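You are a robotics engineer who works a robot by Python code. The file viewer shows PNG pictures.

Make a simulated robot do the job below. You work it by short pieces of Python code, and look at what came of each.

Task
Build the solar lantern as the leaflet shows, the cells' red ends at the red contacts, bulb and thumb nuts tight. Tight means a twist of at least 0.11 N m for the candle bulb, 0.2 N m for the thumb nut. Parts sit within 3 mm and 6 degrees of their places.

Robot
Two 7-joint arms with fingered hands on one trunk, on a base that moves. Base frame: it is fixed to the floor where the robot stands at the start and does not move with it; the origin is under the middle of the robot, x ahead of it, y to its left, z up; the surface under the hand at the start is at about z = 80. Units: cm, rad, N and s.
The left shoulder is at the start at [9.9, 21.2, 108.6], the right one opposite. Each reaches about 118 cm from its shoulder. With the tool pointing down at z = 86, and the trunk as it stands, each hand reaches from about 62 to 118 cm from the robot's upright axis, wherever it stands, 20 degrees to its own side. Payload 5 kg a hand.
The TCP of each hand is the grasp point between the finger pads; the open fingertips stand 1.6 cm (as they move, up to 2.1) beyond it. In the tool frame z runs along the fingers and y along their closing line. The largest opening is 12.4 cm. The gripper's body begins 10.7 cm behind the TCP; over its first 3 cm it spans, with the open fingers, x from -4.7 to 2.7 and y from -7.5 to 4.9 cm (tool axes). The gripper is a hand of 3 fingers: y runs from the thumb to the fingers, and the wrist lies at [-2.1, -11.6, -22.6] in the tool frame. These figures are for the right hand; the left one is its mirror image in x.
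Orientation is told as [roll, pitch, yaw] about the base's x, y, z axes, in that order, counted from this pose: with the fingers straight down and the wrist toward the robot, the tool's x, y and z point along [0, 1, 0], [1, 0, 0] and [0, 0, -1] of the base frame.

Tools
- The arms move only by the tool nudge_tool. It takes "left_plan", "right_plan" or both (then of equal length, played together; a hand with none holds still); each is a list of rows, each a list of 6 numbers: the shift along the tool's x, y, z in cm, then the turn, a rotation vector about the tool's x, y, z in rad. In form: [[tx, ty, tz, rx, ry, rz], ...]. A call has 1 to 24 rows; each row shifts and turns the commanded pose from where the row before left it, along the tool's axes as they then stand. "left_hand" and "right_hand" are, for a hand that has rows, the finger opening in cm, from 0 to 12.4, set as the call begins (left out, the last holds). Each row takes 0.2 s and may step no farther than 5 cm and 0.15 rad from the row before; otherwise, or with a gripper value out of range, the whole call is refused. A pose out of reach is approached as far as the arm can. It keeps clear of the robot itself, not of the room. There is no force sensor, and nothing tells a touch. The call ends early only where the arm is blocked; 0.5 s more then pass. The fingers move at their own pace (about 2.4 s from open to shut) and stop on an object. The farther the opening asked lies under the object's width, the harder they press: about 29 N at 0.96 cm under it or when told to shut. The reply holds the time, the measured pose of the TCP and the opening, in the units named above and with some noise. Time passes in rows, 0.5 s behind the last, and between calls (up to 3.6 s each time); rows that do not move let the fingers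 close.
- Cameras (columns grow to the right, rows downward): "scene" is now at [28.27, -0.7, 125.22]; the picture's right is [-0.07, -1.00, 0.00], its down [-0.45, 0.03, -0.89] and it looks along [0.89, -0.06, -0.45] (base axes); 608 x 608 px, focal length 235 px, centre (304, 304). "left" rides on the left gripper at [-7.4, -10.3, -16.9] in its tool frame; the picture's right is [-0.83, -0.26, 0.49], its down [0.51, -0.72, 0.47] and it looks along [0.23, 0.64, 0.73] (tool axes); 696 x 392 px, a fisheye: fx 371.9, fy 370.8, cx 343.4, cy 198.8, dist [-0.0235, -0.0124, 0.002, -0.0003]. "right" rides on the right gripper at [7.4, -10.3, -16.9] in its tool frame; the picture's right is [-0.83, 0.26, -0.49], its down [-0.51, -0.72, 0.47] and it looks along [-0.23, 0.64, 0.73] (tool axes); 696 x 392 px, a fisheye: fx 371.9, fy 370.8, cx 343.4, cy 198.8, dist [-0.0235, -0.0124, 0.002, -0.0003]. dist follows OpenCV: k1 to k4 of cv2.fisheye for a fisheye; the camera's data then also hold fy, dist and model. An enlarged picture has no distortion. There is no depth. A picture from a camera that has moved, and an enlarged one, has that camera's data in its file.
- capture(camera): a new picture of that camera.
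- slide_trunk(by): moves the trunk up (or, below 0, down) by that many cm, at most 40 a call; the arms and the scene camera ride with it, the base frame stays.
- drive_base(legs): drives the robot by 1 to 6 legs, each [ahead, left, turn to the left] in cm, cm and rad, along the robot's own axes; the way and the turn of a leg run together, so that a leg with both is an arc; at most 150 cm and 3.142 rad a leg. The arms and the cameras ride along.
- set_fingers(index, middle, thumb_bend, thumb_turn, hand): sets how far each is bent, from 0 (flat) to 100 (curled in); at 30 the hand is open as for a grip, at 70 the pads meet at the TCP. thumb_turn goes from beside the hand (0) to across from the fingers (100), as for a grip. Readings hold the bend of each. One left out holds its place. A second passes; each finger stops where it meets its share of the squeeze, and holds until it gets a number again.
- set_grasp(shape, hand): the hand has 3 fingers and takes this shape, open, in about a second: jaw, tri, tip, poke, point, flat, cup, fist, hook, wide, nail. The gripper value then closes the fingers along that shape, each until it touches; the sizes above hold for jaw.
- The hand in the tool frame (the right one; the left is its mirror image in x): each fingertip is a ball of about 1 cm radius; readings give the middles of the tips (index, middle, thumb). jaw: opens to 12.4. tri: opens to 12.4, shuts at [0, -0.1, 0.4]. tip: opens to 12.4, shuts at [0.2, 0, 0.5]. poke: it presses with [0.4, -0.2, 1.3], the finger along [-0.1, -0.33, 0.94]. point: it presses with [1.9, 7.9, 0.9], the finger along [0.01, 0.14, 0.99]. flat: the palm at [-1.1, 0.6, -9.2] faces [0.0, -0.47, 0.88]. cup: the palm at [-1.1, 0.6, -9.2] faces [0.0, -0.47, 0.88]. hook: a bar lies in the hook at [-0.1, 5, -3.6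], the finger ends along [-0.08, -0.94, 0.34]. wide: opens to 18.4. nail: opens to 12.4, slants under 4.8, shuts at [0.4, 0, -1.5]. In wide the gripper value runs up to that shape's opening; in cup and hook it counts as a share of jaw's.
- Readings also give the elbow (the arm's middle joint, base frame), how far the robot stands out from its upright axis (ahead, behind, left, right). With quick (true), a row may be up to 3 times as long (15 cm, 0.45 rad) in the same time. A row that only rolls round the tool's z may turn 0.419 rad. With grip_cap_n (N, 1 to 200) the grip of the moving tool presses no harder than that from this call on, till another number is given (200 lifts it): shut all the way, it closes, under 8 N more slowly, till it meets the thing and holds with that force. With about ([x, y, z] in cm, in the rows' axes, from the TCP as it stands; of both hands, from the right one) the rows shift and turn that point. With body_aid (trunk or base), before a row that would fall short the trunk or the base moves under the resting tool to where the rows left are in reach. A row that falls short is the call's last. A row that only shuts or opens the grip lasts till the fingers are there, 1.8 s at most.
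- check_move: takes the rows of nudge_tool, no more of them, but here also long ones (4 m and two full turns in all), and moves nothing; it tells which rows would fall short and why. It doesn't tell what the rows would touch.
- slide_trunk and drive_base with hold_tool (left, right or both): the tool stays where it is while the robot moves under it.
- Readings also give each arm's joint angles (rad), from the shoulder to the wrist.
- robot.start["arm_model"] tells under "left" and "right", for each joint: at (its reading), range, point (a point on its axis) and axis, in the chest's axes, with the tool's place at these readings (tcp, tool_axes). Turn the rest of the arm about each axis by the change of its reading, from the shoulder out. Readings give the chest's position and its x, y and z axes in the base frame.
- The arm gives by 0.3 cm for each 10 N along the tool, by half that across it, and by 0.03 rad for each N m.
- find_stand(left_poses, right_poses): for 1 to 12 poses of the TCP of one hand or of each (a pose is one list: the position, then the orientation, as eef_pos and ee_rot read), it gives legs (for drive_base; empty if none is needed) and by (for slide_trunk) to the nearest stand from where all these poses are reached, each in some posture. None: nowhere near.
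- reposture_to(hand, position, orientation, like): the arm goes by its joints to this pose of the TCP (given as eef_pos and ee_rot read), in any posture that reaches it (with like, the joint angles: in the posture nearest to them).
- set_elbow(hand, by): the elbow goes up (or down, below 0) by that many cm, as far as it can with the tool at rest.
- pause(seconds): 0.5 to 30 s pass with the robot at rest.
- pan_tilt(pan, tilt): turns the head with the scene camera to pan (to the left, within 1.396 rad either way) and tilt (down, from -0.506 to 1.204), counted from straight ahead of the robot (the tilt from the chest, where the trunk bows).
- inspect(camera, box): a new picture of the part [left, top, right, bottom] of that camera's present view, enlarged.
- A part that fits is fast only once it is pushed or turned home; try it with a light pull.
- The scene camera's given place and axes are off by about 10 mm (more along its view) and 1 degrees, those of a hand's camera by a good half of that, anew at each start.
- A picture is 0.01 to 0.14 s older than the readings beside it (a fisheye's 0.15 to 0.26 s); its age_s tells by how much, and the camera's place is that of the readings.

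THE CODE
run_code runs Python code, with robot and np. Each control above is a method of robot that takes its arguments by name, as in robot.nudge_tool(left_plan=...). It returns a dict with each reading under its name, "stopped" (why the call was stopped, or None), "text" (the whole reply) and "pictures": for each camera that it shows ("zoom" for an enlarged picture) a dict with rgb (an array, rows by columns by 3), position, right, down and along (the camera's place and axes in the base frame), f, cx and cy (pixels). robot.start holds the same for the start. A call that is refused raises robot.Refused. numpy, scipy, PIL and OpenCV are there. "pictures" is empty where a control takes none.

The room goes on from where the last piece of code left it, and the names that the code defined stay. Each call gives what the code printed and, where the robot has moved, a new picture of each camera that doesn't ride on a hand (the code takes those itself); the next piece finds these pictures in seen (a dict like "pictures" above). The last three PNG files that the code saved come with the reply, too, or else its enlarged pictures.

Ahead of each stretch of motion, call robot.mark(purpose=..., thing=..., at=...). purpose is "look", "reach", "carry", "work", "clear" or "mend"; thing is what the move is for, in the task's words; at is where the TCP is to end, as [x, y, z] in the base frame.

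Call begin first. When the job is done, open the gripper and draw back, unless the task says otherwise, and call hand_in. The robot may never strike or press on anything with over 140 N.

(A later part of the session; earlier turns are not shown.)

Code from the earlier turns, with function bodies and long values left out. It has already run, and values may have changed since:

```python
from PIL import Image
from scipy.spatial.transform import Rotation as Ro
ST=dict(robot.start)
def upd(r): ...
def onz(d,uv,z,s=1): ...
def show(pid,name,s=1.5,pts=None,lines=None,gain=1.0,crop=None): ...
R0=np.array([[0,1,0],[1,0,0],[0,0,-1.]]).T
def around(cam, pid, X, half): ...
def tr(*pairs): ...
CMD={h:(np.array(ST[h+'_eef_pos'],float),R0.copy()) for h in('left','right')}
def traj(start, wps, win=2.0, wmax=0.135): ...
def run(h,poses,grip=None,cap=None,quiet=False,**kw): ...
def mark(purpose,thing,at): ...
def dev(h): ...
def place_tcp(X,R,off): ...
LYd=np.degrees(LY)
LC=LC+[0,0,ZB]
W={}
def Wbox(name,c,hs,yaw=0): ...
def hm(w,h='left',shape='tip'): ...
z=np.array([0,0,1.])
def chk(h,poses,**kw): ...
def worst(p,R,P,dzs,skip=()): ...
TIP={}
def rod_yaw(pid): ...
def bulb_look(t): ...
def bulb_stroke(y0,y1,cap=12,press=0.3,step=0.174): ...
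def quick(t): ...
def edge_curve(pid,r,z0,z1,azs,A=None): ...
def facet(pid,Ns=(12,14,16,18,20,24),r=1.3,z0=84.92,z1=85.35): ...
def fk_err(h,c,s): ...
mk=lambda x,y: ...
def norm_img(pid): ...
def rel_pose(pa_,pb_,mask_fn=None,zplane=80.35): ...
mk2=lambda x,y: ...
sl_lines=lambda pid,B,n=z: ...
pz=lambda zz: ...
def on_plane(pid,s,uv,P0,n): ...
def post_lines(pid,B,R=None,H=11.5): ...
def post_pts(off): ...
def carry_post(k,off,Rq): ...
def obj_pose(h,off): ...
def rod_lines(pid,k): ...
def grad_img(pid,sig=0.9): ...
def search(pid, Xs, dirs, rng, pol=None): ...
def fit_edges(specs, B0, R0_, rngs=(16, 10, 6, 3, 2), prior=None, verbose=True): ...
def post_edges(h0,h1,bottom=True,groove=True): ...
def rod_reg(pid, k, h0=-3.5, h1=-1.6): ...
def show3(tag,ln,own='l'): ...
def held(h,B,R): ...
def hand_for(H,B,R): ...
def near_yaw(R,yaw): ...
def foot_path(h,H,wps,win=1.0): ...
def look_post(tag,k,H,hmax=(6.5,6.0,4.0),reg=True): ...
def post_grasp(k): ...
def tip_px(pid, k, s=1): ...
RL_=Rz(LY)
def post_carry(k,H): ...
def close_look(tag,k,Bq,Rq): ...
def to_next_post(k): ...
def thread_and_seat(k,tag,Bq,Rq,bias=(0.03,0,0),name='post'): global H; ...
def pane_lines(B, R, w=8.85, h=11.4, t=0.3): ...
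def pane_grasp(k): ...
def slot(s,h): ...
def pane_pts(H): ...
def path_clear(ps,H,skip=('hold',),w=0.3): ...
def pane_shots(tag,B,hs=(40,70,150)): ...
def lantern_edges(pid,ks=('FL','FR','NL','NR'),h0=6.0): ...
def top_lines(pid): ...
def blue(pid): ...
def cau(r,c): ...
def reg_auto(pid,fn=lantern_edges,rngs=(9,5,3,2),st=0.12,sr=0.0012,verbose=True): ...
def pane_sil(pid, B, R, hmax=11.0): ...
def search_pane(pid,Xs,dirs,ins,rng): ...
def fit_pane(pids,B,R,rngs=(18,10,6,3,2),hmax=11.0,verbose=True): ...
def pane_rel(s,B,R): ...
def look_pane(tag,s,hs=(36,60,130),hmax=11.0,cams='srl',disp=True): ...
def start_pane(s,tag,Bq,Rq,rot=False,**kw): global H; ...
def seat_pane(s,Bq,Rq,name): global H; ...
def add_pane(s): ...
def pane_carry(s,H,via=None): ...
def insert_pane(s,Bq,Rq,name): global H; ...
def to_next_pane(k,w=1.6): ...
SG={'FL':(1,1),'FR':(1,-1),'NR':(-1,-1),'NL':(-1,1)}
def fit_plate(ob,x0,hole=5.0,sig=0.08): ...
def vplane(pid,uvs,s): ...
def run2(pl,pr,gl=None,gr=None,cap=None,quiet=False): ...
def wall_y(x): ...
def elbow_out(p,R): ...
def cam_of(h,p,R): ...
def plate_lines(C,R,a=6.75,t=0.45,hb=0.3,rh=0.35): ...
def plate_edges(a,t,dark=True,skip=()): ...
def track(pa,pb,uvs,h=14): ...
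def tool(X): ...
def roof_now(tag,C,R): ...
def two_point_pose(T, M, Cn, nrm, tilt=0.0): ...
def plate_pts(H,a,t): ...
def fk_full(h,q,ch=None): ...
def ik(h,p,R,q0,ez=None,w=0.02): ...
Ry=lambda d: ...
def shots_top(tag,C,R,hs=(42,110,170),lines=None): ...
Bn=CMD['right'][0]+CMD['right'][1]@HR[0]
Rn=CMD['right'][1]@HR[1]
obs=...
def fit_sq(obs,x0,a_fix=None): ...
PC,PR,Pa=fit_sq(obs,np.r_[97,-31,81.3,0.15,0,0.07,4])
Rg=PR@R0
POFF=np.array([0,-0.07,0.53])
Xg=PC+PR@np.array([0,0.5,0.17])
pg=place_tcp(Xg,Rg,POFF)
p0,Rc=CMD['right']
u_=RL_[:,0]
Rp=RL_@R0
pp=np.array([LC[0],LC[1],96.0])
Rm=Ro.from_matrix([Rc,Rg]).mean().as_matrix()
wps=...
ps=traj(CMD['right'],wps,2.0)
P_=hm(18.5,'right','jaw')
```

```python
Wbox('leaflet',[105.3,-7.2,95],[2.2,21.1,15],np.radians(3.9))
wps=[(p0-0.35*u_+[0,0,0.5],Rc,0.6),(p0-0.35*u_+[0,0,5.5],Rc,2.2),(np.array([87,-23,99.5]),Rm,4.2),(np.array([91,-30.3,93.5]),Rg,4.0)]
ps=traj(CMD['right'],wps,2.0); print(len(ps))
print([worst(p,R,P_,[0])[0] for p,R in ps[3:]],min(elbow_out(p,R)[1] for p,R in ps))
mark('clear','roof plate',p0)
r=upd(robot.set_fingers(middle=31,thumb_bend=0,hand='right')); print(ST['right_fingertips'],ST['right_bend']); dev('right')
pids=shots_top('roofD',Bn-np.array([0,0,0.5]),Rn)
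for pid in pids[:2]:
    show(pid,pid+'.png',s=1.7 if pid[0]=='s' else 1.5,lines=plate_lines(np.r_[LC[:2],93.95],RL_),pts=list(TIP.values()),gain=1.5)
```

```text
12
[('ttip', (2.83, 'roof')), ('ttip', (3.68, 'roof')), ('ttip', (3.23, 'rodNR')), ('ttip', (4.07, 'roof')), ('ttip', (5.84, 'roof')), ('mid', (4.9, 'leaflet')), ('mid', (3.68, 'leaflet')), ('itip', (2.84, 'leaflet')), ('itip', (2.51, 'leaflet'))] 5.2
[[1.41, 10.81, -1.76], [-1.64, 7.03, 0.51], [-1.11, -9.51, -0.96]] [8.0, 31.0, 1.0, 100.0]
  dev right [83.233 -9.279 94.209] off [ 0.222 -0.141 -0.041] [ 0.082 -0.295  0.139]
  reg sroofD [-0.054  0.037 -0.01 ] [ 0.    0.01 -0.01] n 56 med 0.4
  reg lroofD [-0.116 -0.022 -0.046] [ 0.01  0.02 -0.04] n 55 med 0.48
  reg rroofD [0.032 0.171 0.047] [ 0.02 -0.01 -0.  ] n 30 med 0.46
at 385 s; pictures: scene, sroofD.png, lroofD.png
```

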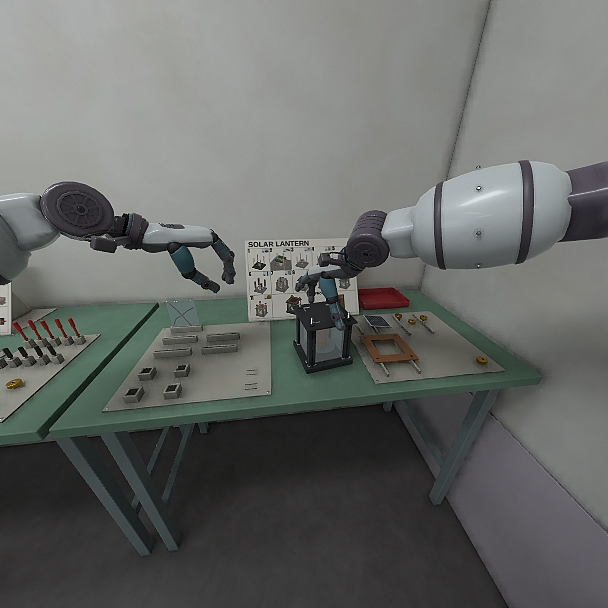

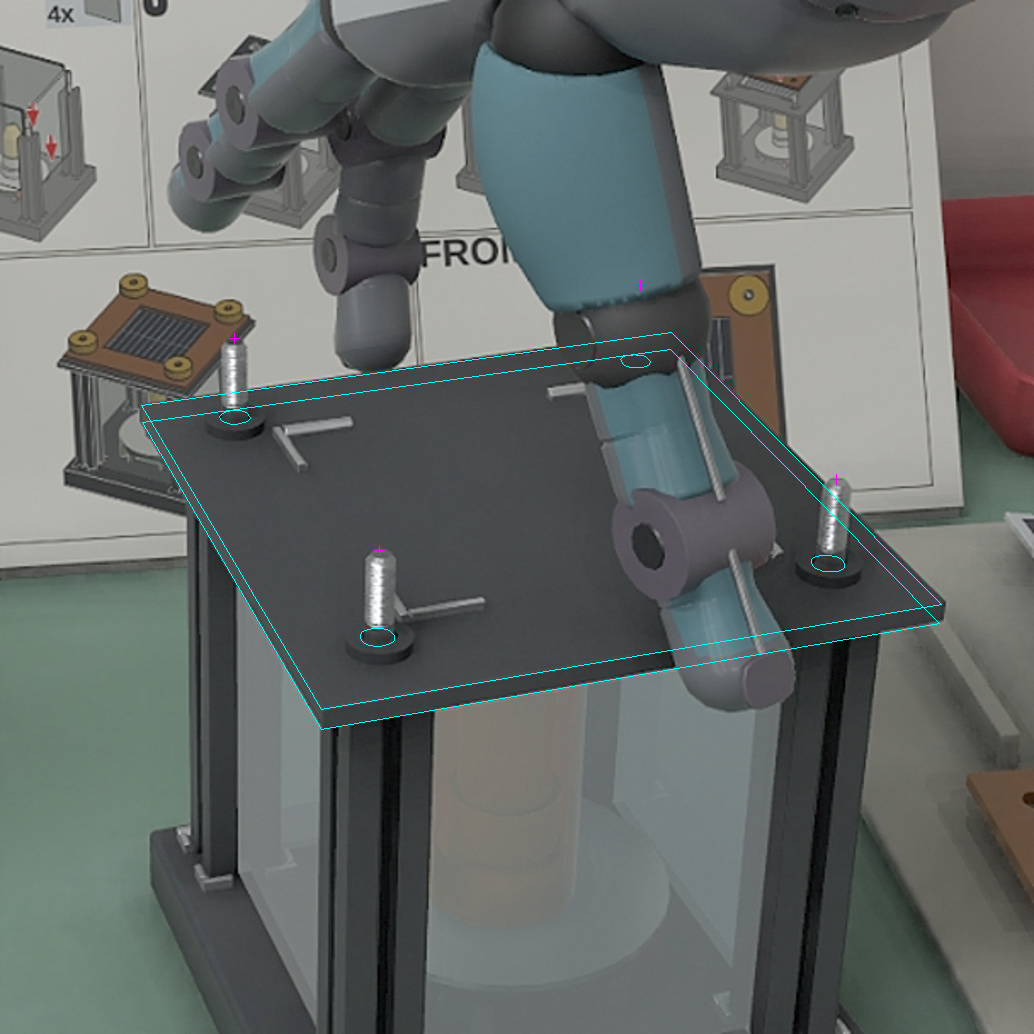

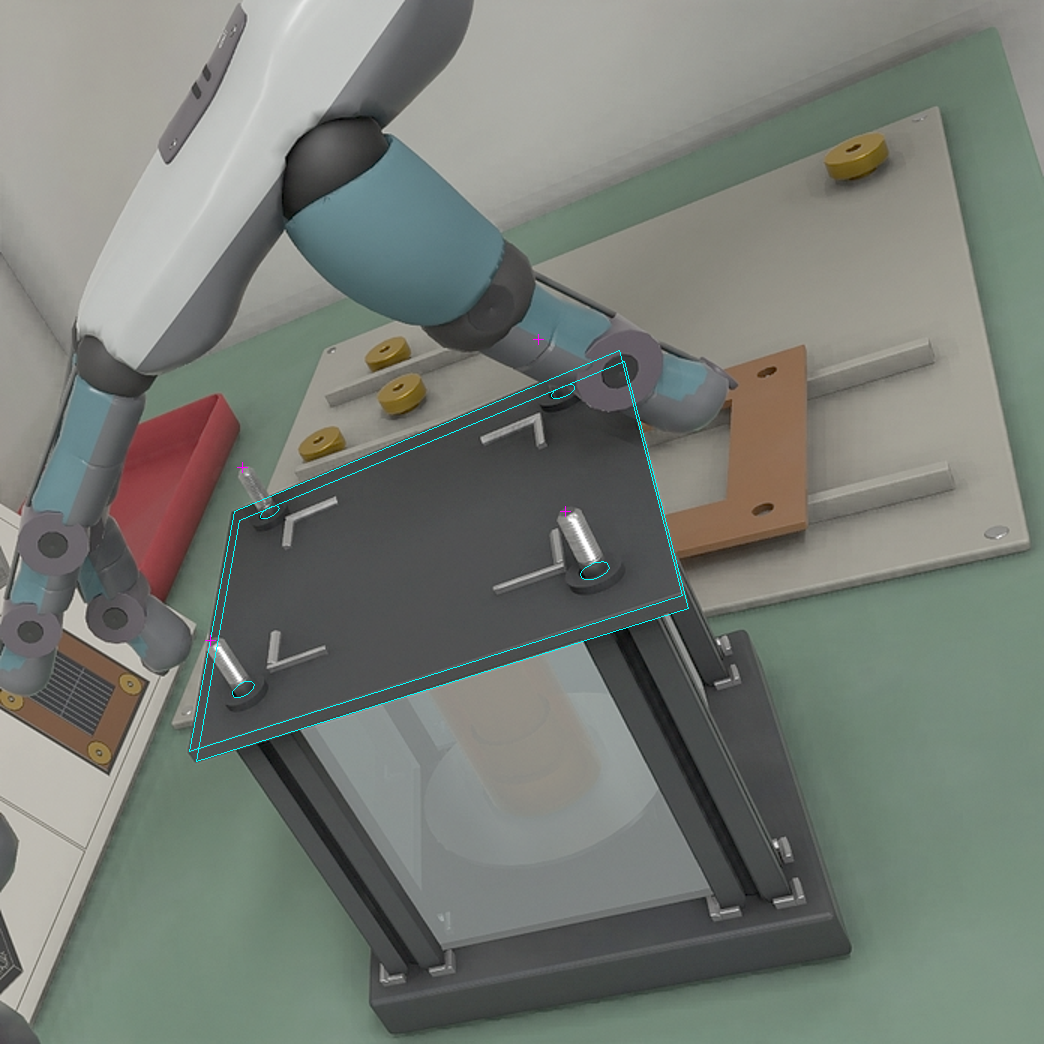

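```python
mark('reach','solar panel',pg)
r=run('right',ps)
r=upd(robot.set_grasp(shape='tip',hand='right')); print(ST['right_fingertips'],ST['right_width']); dev('right')
around('right','rp2',PC,75); around('scene','sp2',PC,30); around('left','lp2',np.r_[LC[:2],94],100); reg_auto('lp2')
sq=lambda C,R,a,t=0.2:[[C+R@np.array([a*u,a*v,w]) for u,v in((1,1),(1,-1),(-1,-1),(-1,1),(1,1))] for w in(0,-t)]
show('rp2','a.png',s=1.5,lines=sq(PC,PR,4.0),gain=1.3); show('lp2','b.png',s=1.5,lines=sq(np.r_[LC[:2],94.15],RL_,4.0),gain=1.5)
```

```text
right t 387.7 pos [ 91.08 -30.38  93.42] err [ 0.08 -0.08 -0.08] rot err(deg) [ 0.16   0.212 -0.131] w 18.99 stopped None
[[0.06, 6.92, 0.37], [-1.32, -0.43, -5.2], [0.12, -7.24, 0.23]] 11.52
  dev right [ 91.016 -30.289  93.527] off [0.016 0.011 0.027] [ 0.128  0.125 -0.164]
  reg lp2 [-0.129 -0.008 -0.088] [ 0.01  0.03 -0.04] n 64 med 0.55
at 389 s; pictures: scene, a.png, b.png
```

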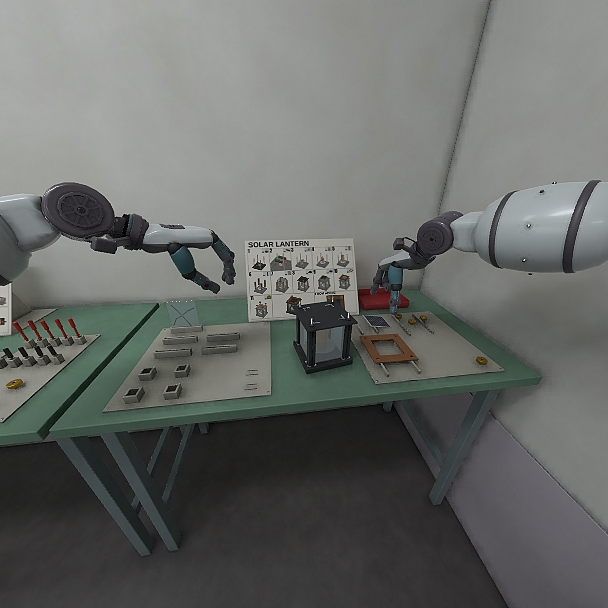

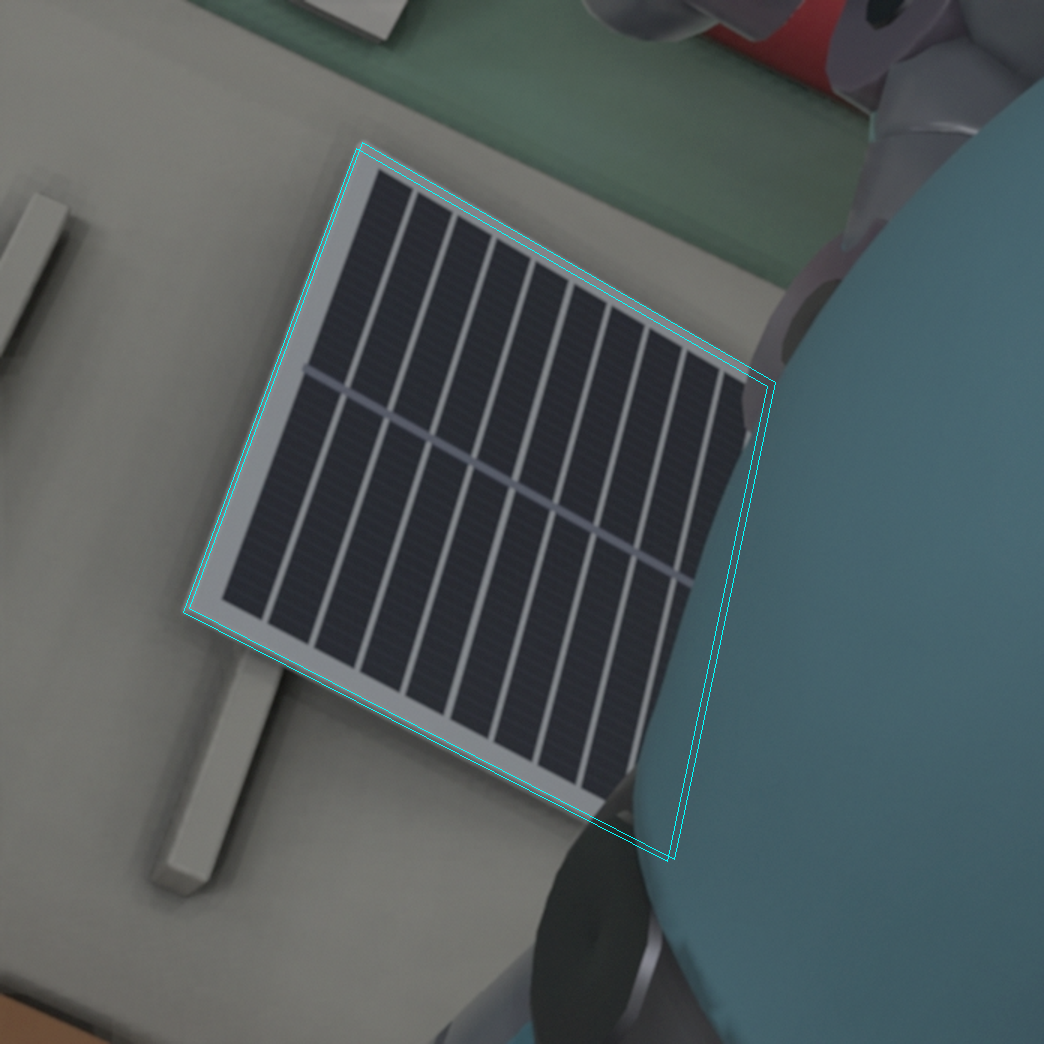

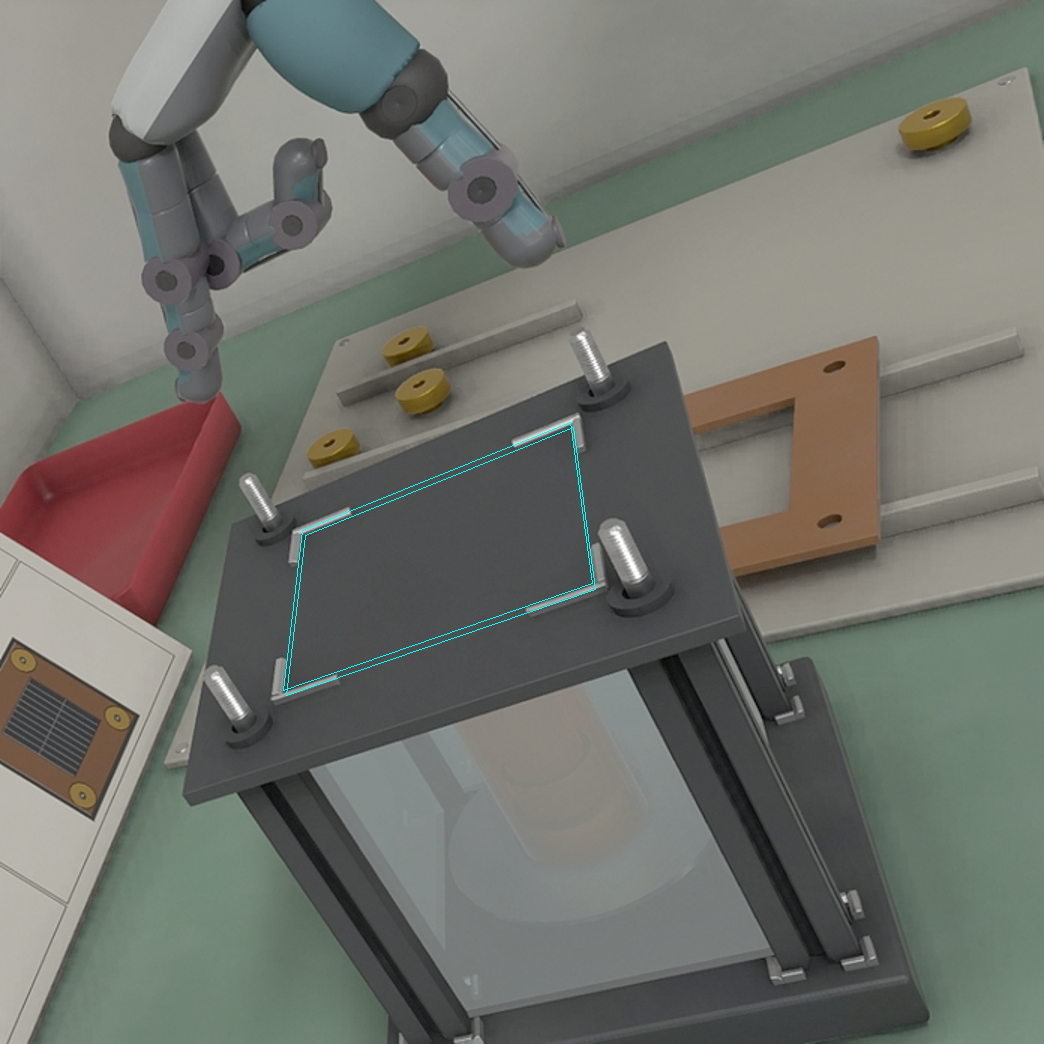

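```python
RC=np.r_[LC[:2],93.95]
Lp=lambda u,v,w=0:RC+RL_@np.array([u,v,w])
def Llines(i,o,l,h):
    out=[]
    for su,sv in SG.values():
        for w in (0,h):
            out.append([Lp(su*a,sv*b,w) for a,b in ((i,i),(l,i),(l,o),(o,o),(o,l),(i,l),(i,i))])
    return out
around('left','lL1',Lp(-4,4),33); around('left','lL2',Lp(4,4),33); around('scene','sL1',Lp(-1,0),36); reg_auto('sL1')
ln=Llines(4.1,4.3,2.6,0.2)
show('lL1','a.png',s=1.5,lines=ln,gain=1.6); show('lL2','b.png',s=1.5,lines=ln,gain=1.6); show('sL1','c.png',s=1.7,lines=ln,gain=1.6)
```

```text
reg sL1 [-0.051  0.034  0.017] [ 0.    0.01 -0.01] n 54 med 0.35
at 392 s; pictures: a.png, b.png, c.png
```

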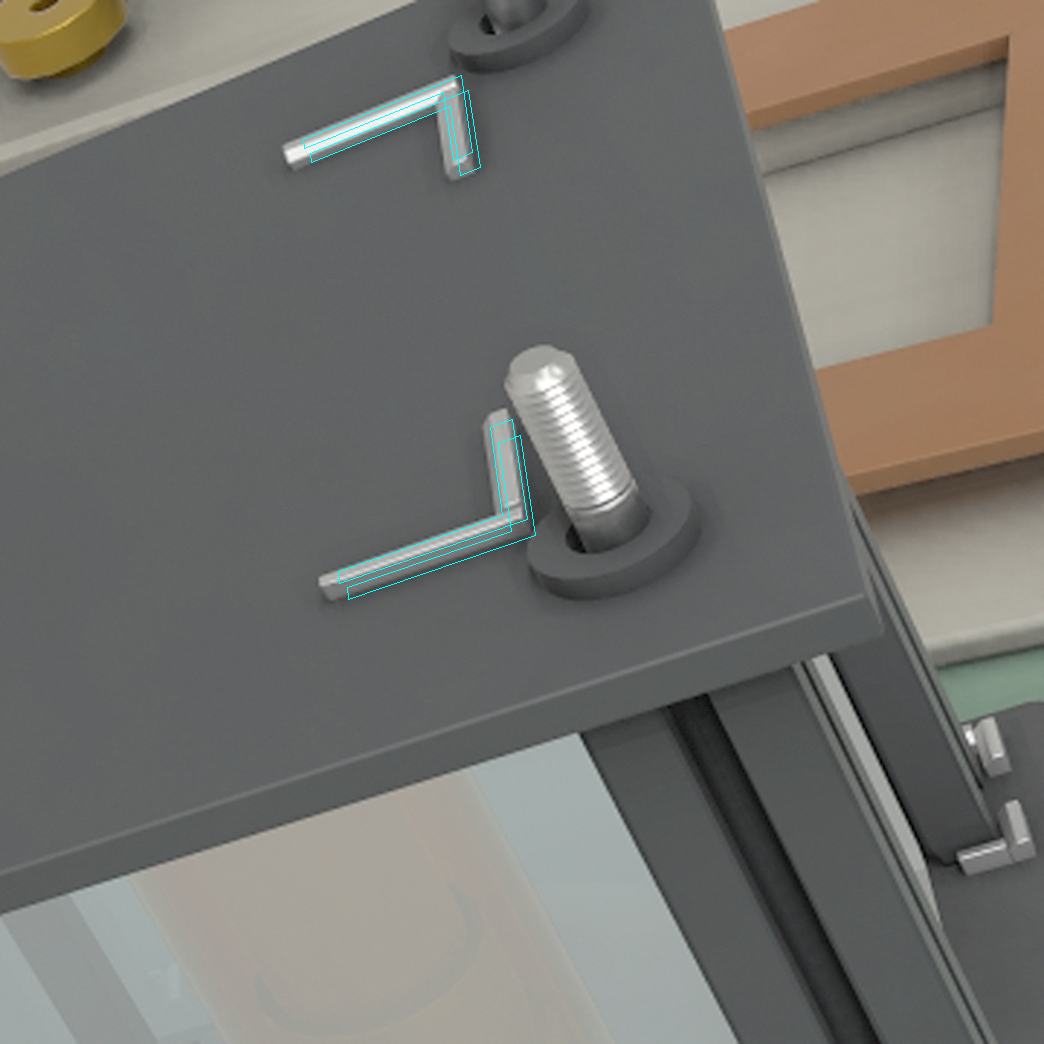

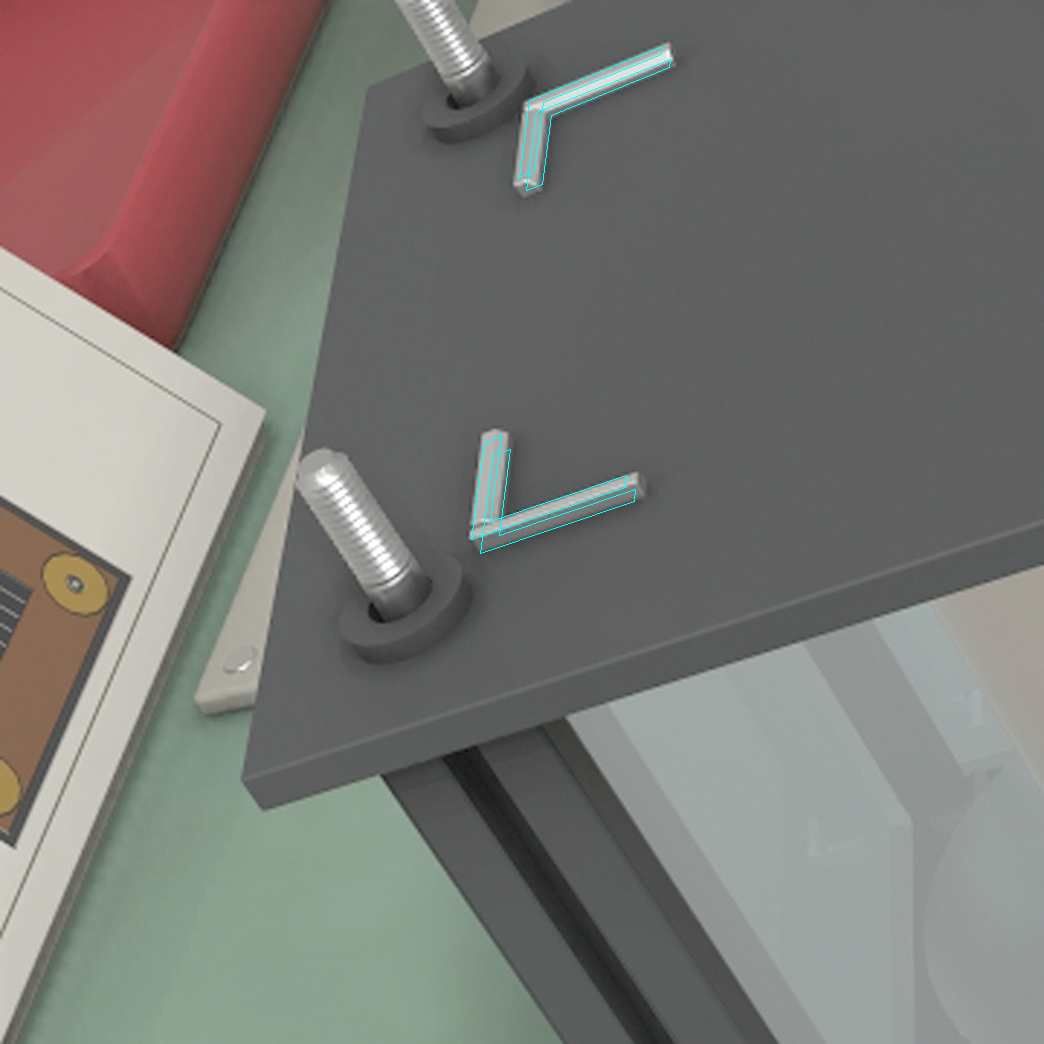

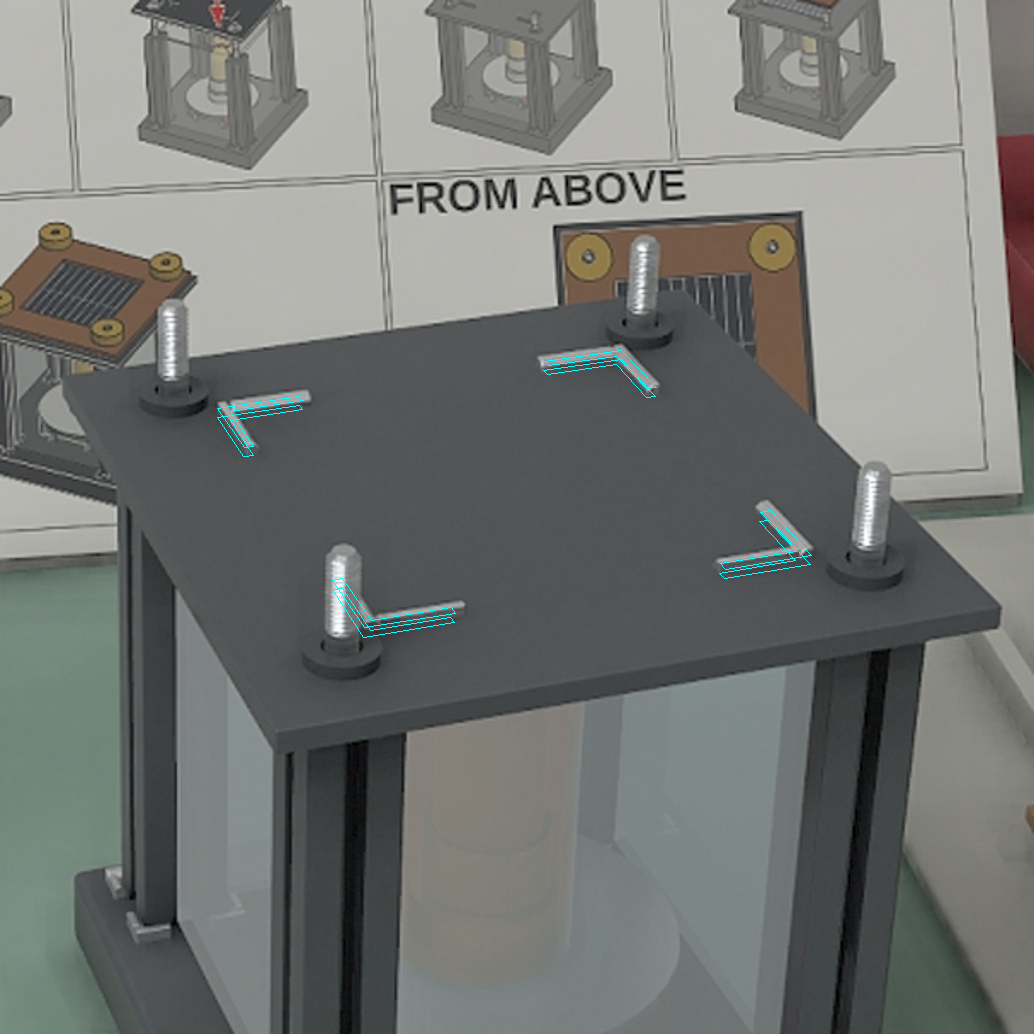

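```python
PC2=PC+np.array([0.02,-0.03,0])
Xg=PC2+PR@np.array([0,0.5,0.17]); pg=place_tcp(Xg,Rg,POFF)
wps=[(pg+[-0.6,0.2,5.0],Rg,3.5),(pg+[0,0,2.5],Rg,2.0),(pg+[0,0,0.45],Rg,1.0)]
ps=traj(CMD['right'],wps,1.5); print(len(ps),[worst(p,R,hm(11,'right','tip'),[0])[0] for p,R in ps])
mark('reach','solar panel',pg)
r=run('right',ps+[ps[-1]],grip=9.3); dev('right'); print(ST['right_fingertips'])
around('right','rp3',PC,110); around('scene','sp3',PC,30)
tips=lambda h:{n:CMD[h][0]+CMD[h][1]@np.array(t) for n,t in zip('imt',ST[h+'_fingertips'])}
show('rp3','a.png',s=1.5,lines=sq(PC2,PR,4.0),pts=tips('right'),gain=1.3); show('sp3','b.png',s=1.7,lines=sq(PC2,PR,4.0),pts=tips('right'),gain=1.3)
print({k:PR.T@(v-PC2) for k,v in tips('right').items()},tips('right'))
```

```text
8 [('idist', (5.49, 'leaflet')), ('idist', (3.5, 'leaflet')), ('idist', (1.97, 'leaflet')), ('idist', (2.07, 'leaflet')), ('itip', (2.15, 'redtray')), ('ttip', (1.54, 'railP')), ('ttip', (1.06, 'railP')), ('ttip', (0.97, 'railP'))]
right t 394.5 pos [ 98.5  -32.64  82.39] err [ 0.132 -0.052 -0.024] rot err(deg) [ 0.046  0.203 -0.131] w 10.07 stopped None
  dev right [ 98.534 -32.678  82.447] off [ 0.166 -0.09   0.032] [ 0.007  0.065 -0.169]
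[[-0.01, 5.52, 0.7], [-1.25, -0.44, -5.72], [0.0, -5.7, 0.32]]
{'i': array([5.592, 0.559, 0.445]), 'm': array([-0.368, -0.681,  6.865]), 't': array([-5.628,  0.569,  0.825])} {'i': array([103.864, -32.037,  81.74 ]), 'm': array([ 98.085, -34.731,  87.873]), 't': array([ 92.685, -33.008,  82.078])}
at 395 s; pictures: scene, a.png, b.png
```

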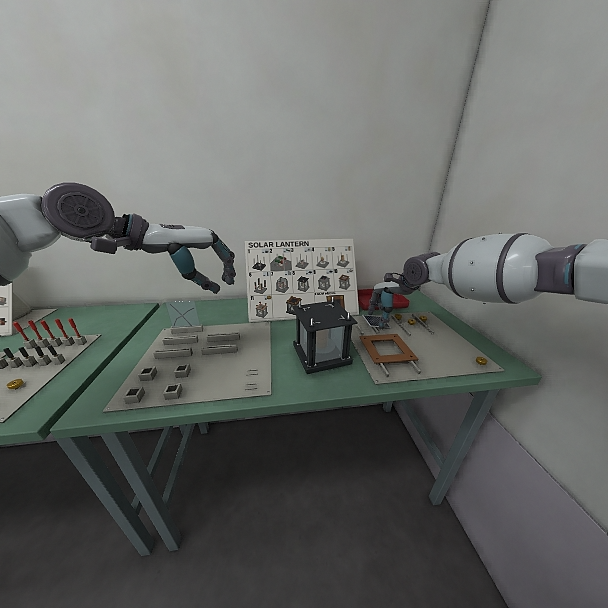

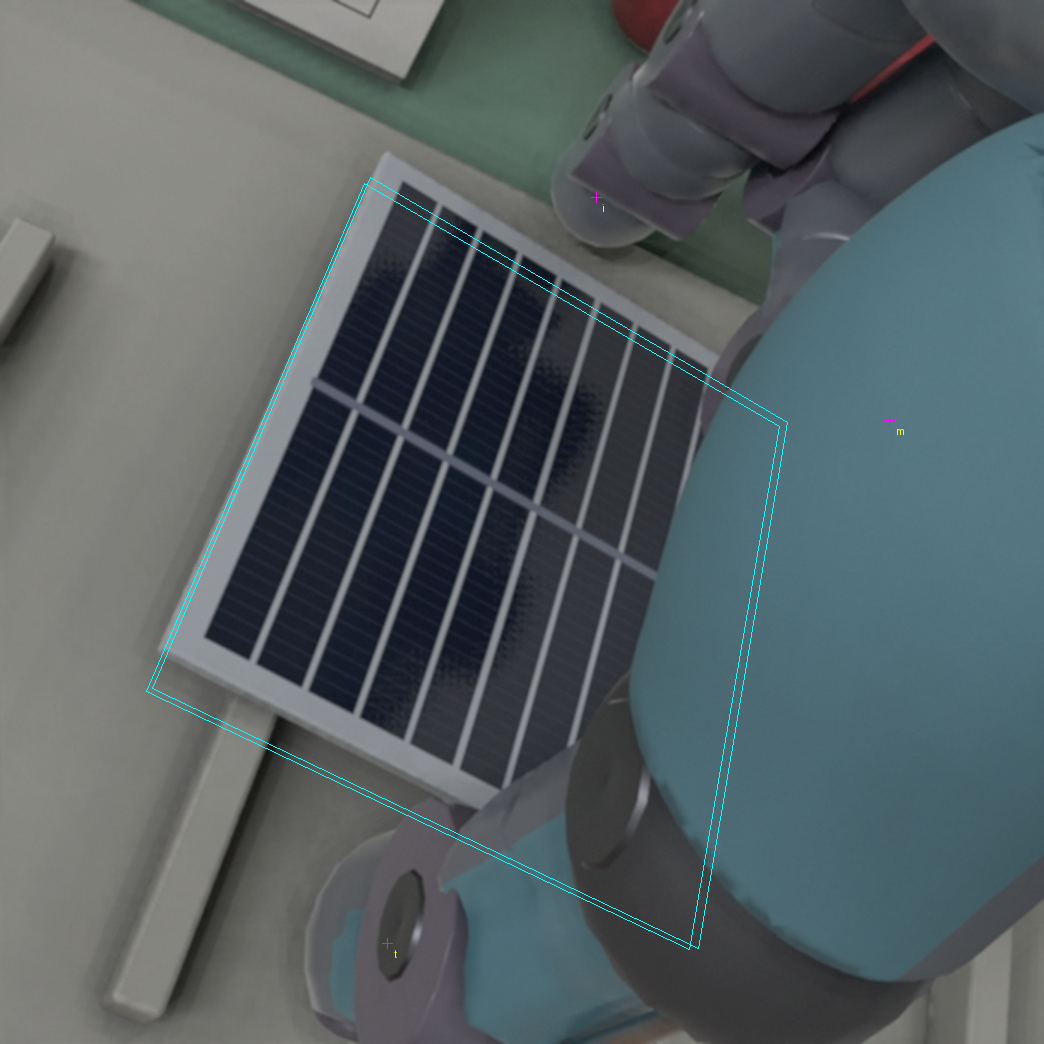

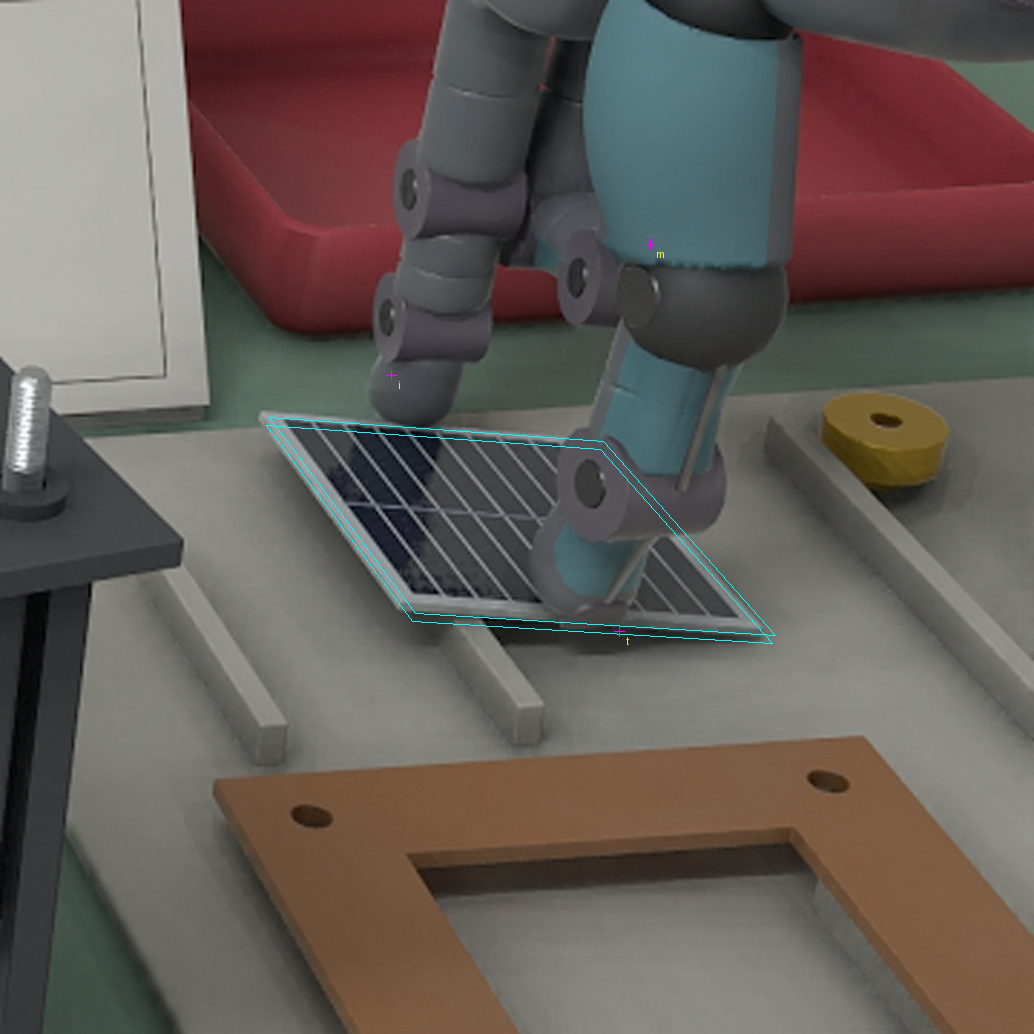

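```python
r=robot.capture(camera='right'); print(r['text']); print({k:v for k,v in r.items() if k.startswith('right')})
around('right','rp4',PC,110); around('scene','sp4',PC,30); around('left','lp4',PC,45)
show('rp4','a.png',s=1.5,lines=sq(PC2,PR,4.0),pts=tips('right'),gain=1.3); show('sp4','b.png',s=1.7,lines=sq(PC2,PR,4.0),pts=tips('right'),gain=1.3); show('lp4','c.png',s=1.5,lines=sq(PC2,PR,4.0),pts=tips('right'),gain=1.3)
```

```text
taken
{}
at 395 s; pictures: a.png, b.png, c.png
```

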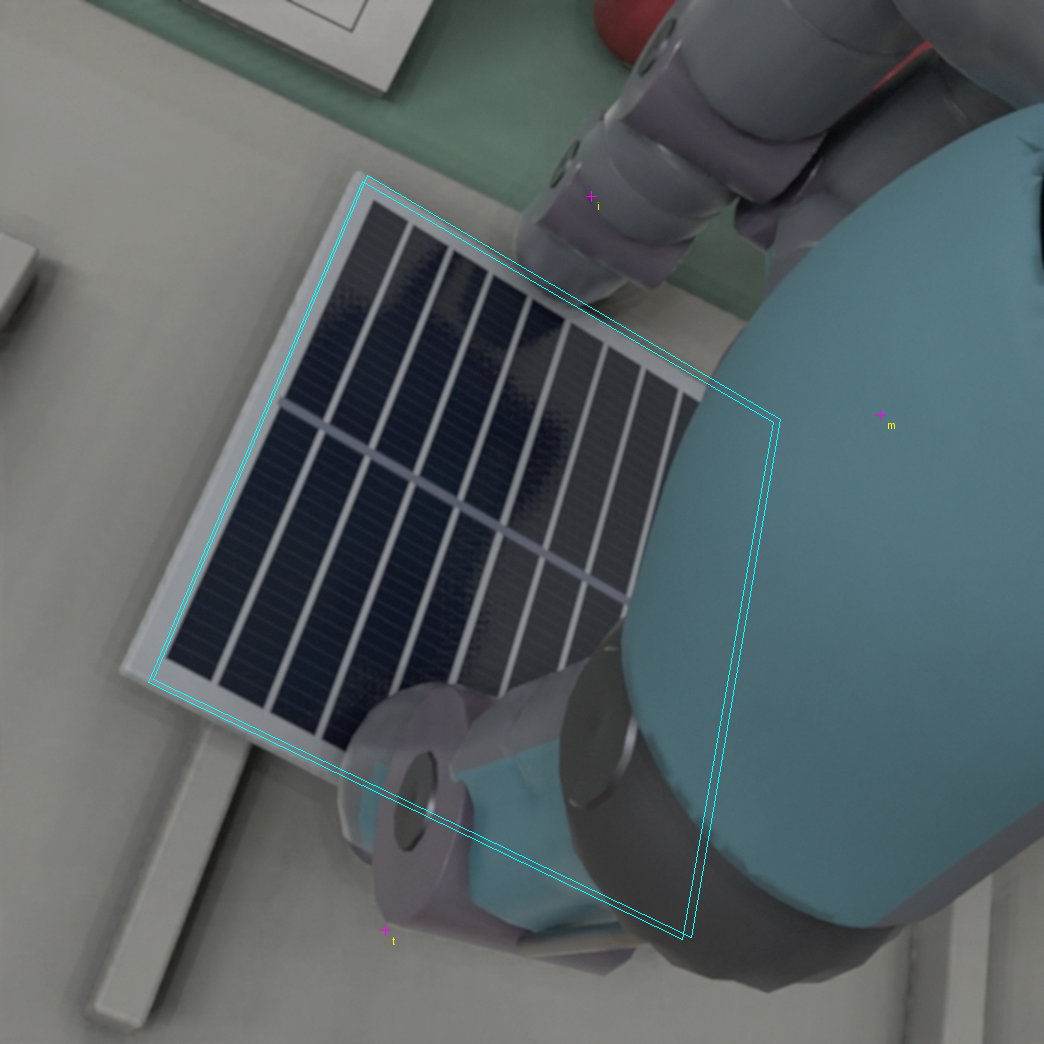

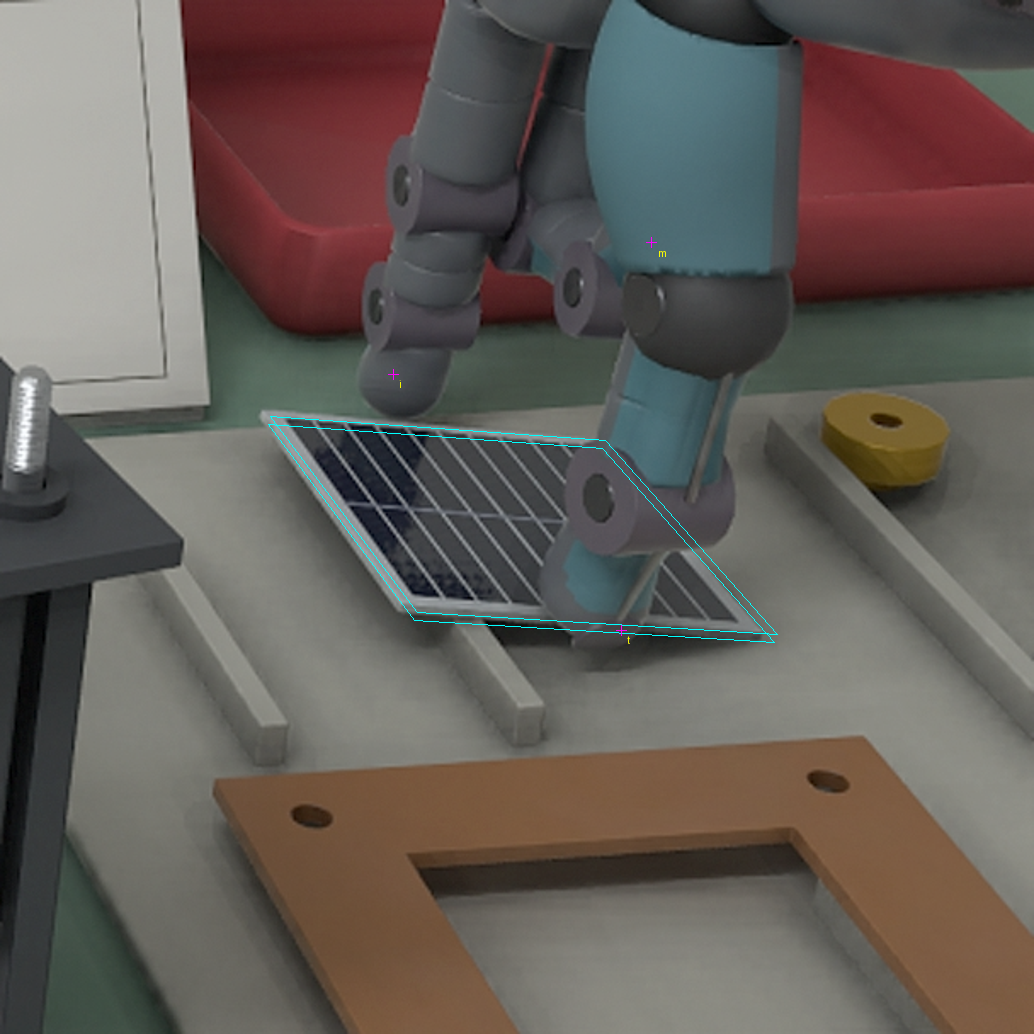

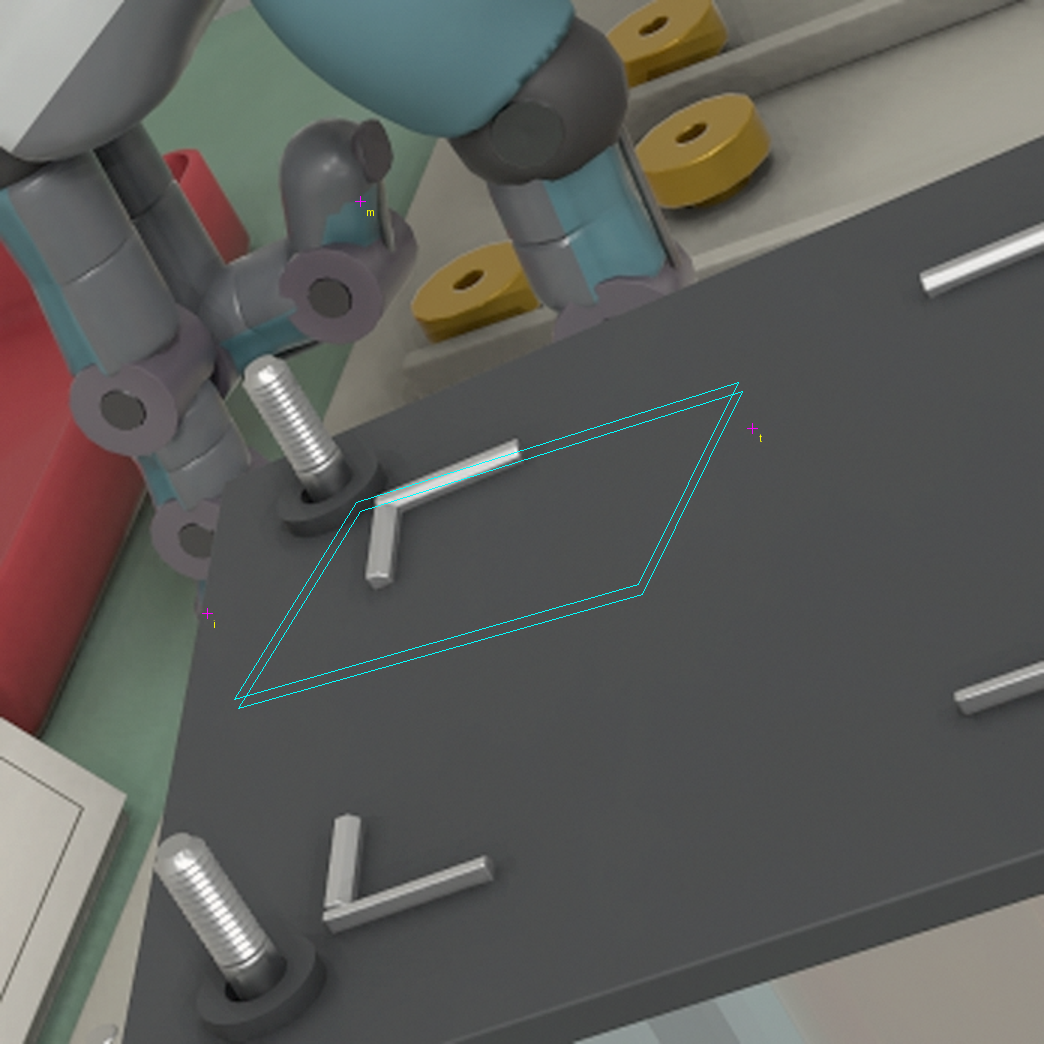

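```python
for i in range(4):
    r=robot.check_move(right_plan=[[0,0,0,0,0,0]]); print(r['text'])
    p=robot.capture(camera='right')['pictures']['right']; print(p.get('age_s'))
    Image.fromarray(p['rgb']).save(f'q{i}.png')
ims=[np.array(Image.open(f'q{i}.png'))[40:340,180:520] for i in range(4)]
Image.fromarray(np.vstack([np.hstack(ims[:2]),np.hstack(ims[2:])])).resize((1020,900)).save('a.png')
```

```text
every row is in reach
right fingertips at the last pose, as now bent (base frame): [[103.8, -32.1, 81.7], [98.1, -34.8, 87.8], [93.4, -33.0, 82.0]]
0.222
every row is in reach
right fingertips at the last pose, as now bent (base frame): [[103.8, -32.1, 81.7], [98.1, -34.8, 87.8], [93.4, -33.0, 82.0]]
0.222
every row is in reach
right fingertips at the last pose, as now bent (base frame): [[103.8, -32.1, 81.7], [98.1, -34.8, 87.8], [93.4, -33.0, 82.0]]
0.222
every row is in reach
right fingertips at the last pose, as now bent (base frame): [[103.8, -32.1, 81.7], [98.1, -34.8, 87.8], [93.4, -33.0, 82.0]]
0.222
at 395 s; pictures: scene, q2.png, q3.png, a.png
```

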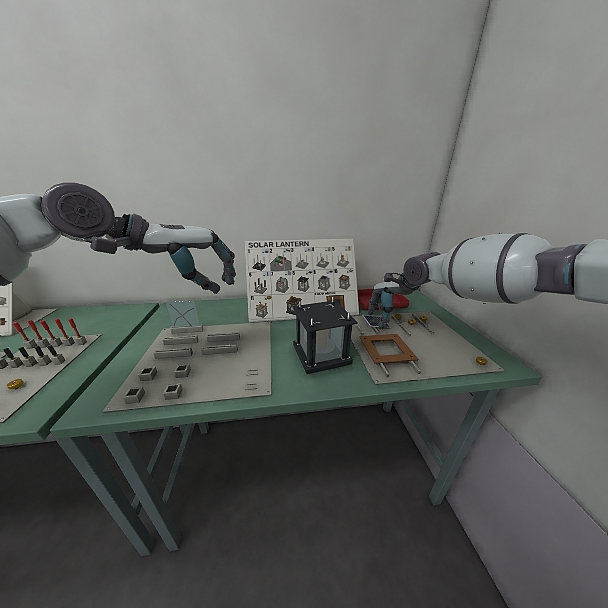

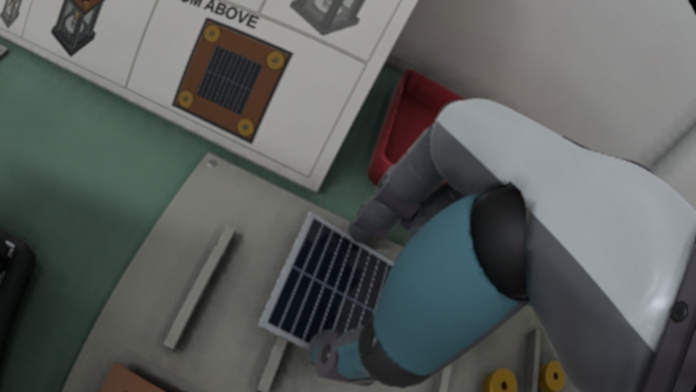

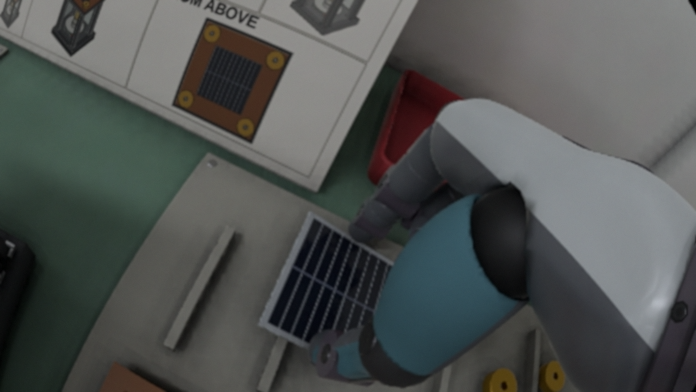

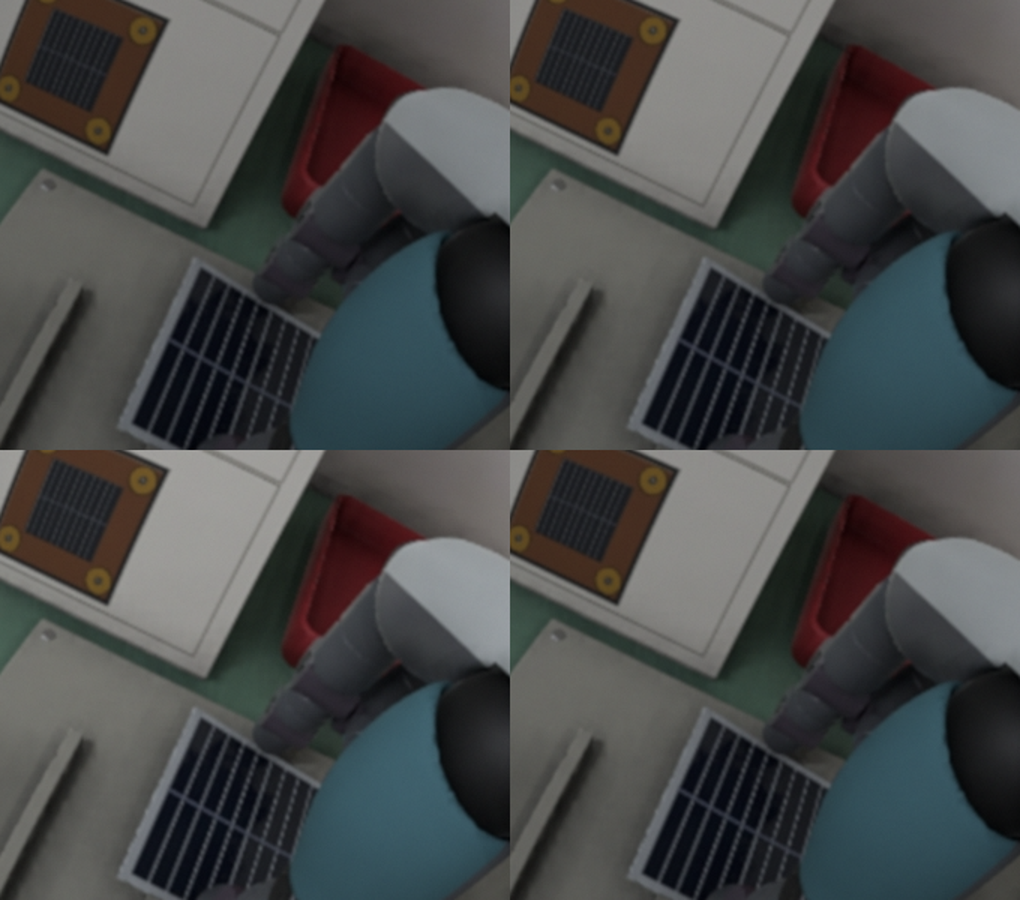

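```python
p0,Rc=CMD['right']
mark('mend','solar panel',p0+[0,0,3])
r=run('right',[(p0+[0,0,1.5],Rc),(p0+[0,0,3.0],Rc)],grip=12.4); print(ST['right_fingertips'],ST['right_bend'])
r=upd(robot.set_grasp(shape='jaw',hand='right')); print(ST['right_fingertips'],ST['right_width'],ST['right_bend']); dev('right')
around('scene','sp5',PC,30); around('right','rp5',PC,100); around('scene','sp6',PC,30)
print(robot.check_move(right_plan=[[0,0,0,0,0,0]])['text'],tips('right'))
show('rp5','a.png',s=1.5,lines=sq(PC2,PR,4.0),pts=tips('right'),gain=1.3); show('sp6','b.png',s=1.7,lines=sq(PC2,PR,4.0),pts=tips('right'),gain=1.3)
```

```text
right t 396.0 pos [ 98.35 -32.67  85.42] err [-0.018 -0.082  0.006] rot err(deg) [-0.173  0.07  -0.074] w 11.13 stopped None
[[0.05, 7.03, 0.34], [-1.25, -0.44, -5.72], [0.03, -7.24, 0.2]] [31.0, 93.0, 33.0, 97.0]
[[0.84, 7.07, 0.38], [-1.45, 6.54, 0.53], [0.03, -7.24, 0.2]] 12.14 [30.0, 34.0, 30.0, 97.0]
  dev right [ 98.54  -32.663  85.452] off [ 0.171 -0.075  0.038] [ 0.17   0.14  -0.038]
every row is in reach
right fingertips at the last pose, as now bent (base frame): [[105.5, -31.2, 85.2], [105.0, -33.4, 84.7], [91.3, -33.2, 85.2]] {'i': array([105.342, -31.122,  85.192]), 'm': array([105.   , -33.397,  84.691]), 't': array([ 91.149, -33.123,  85.196])}
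at 397 s; pictures: scene, a.png, b.png
```

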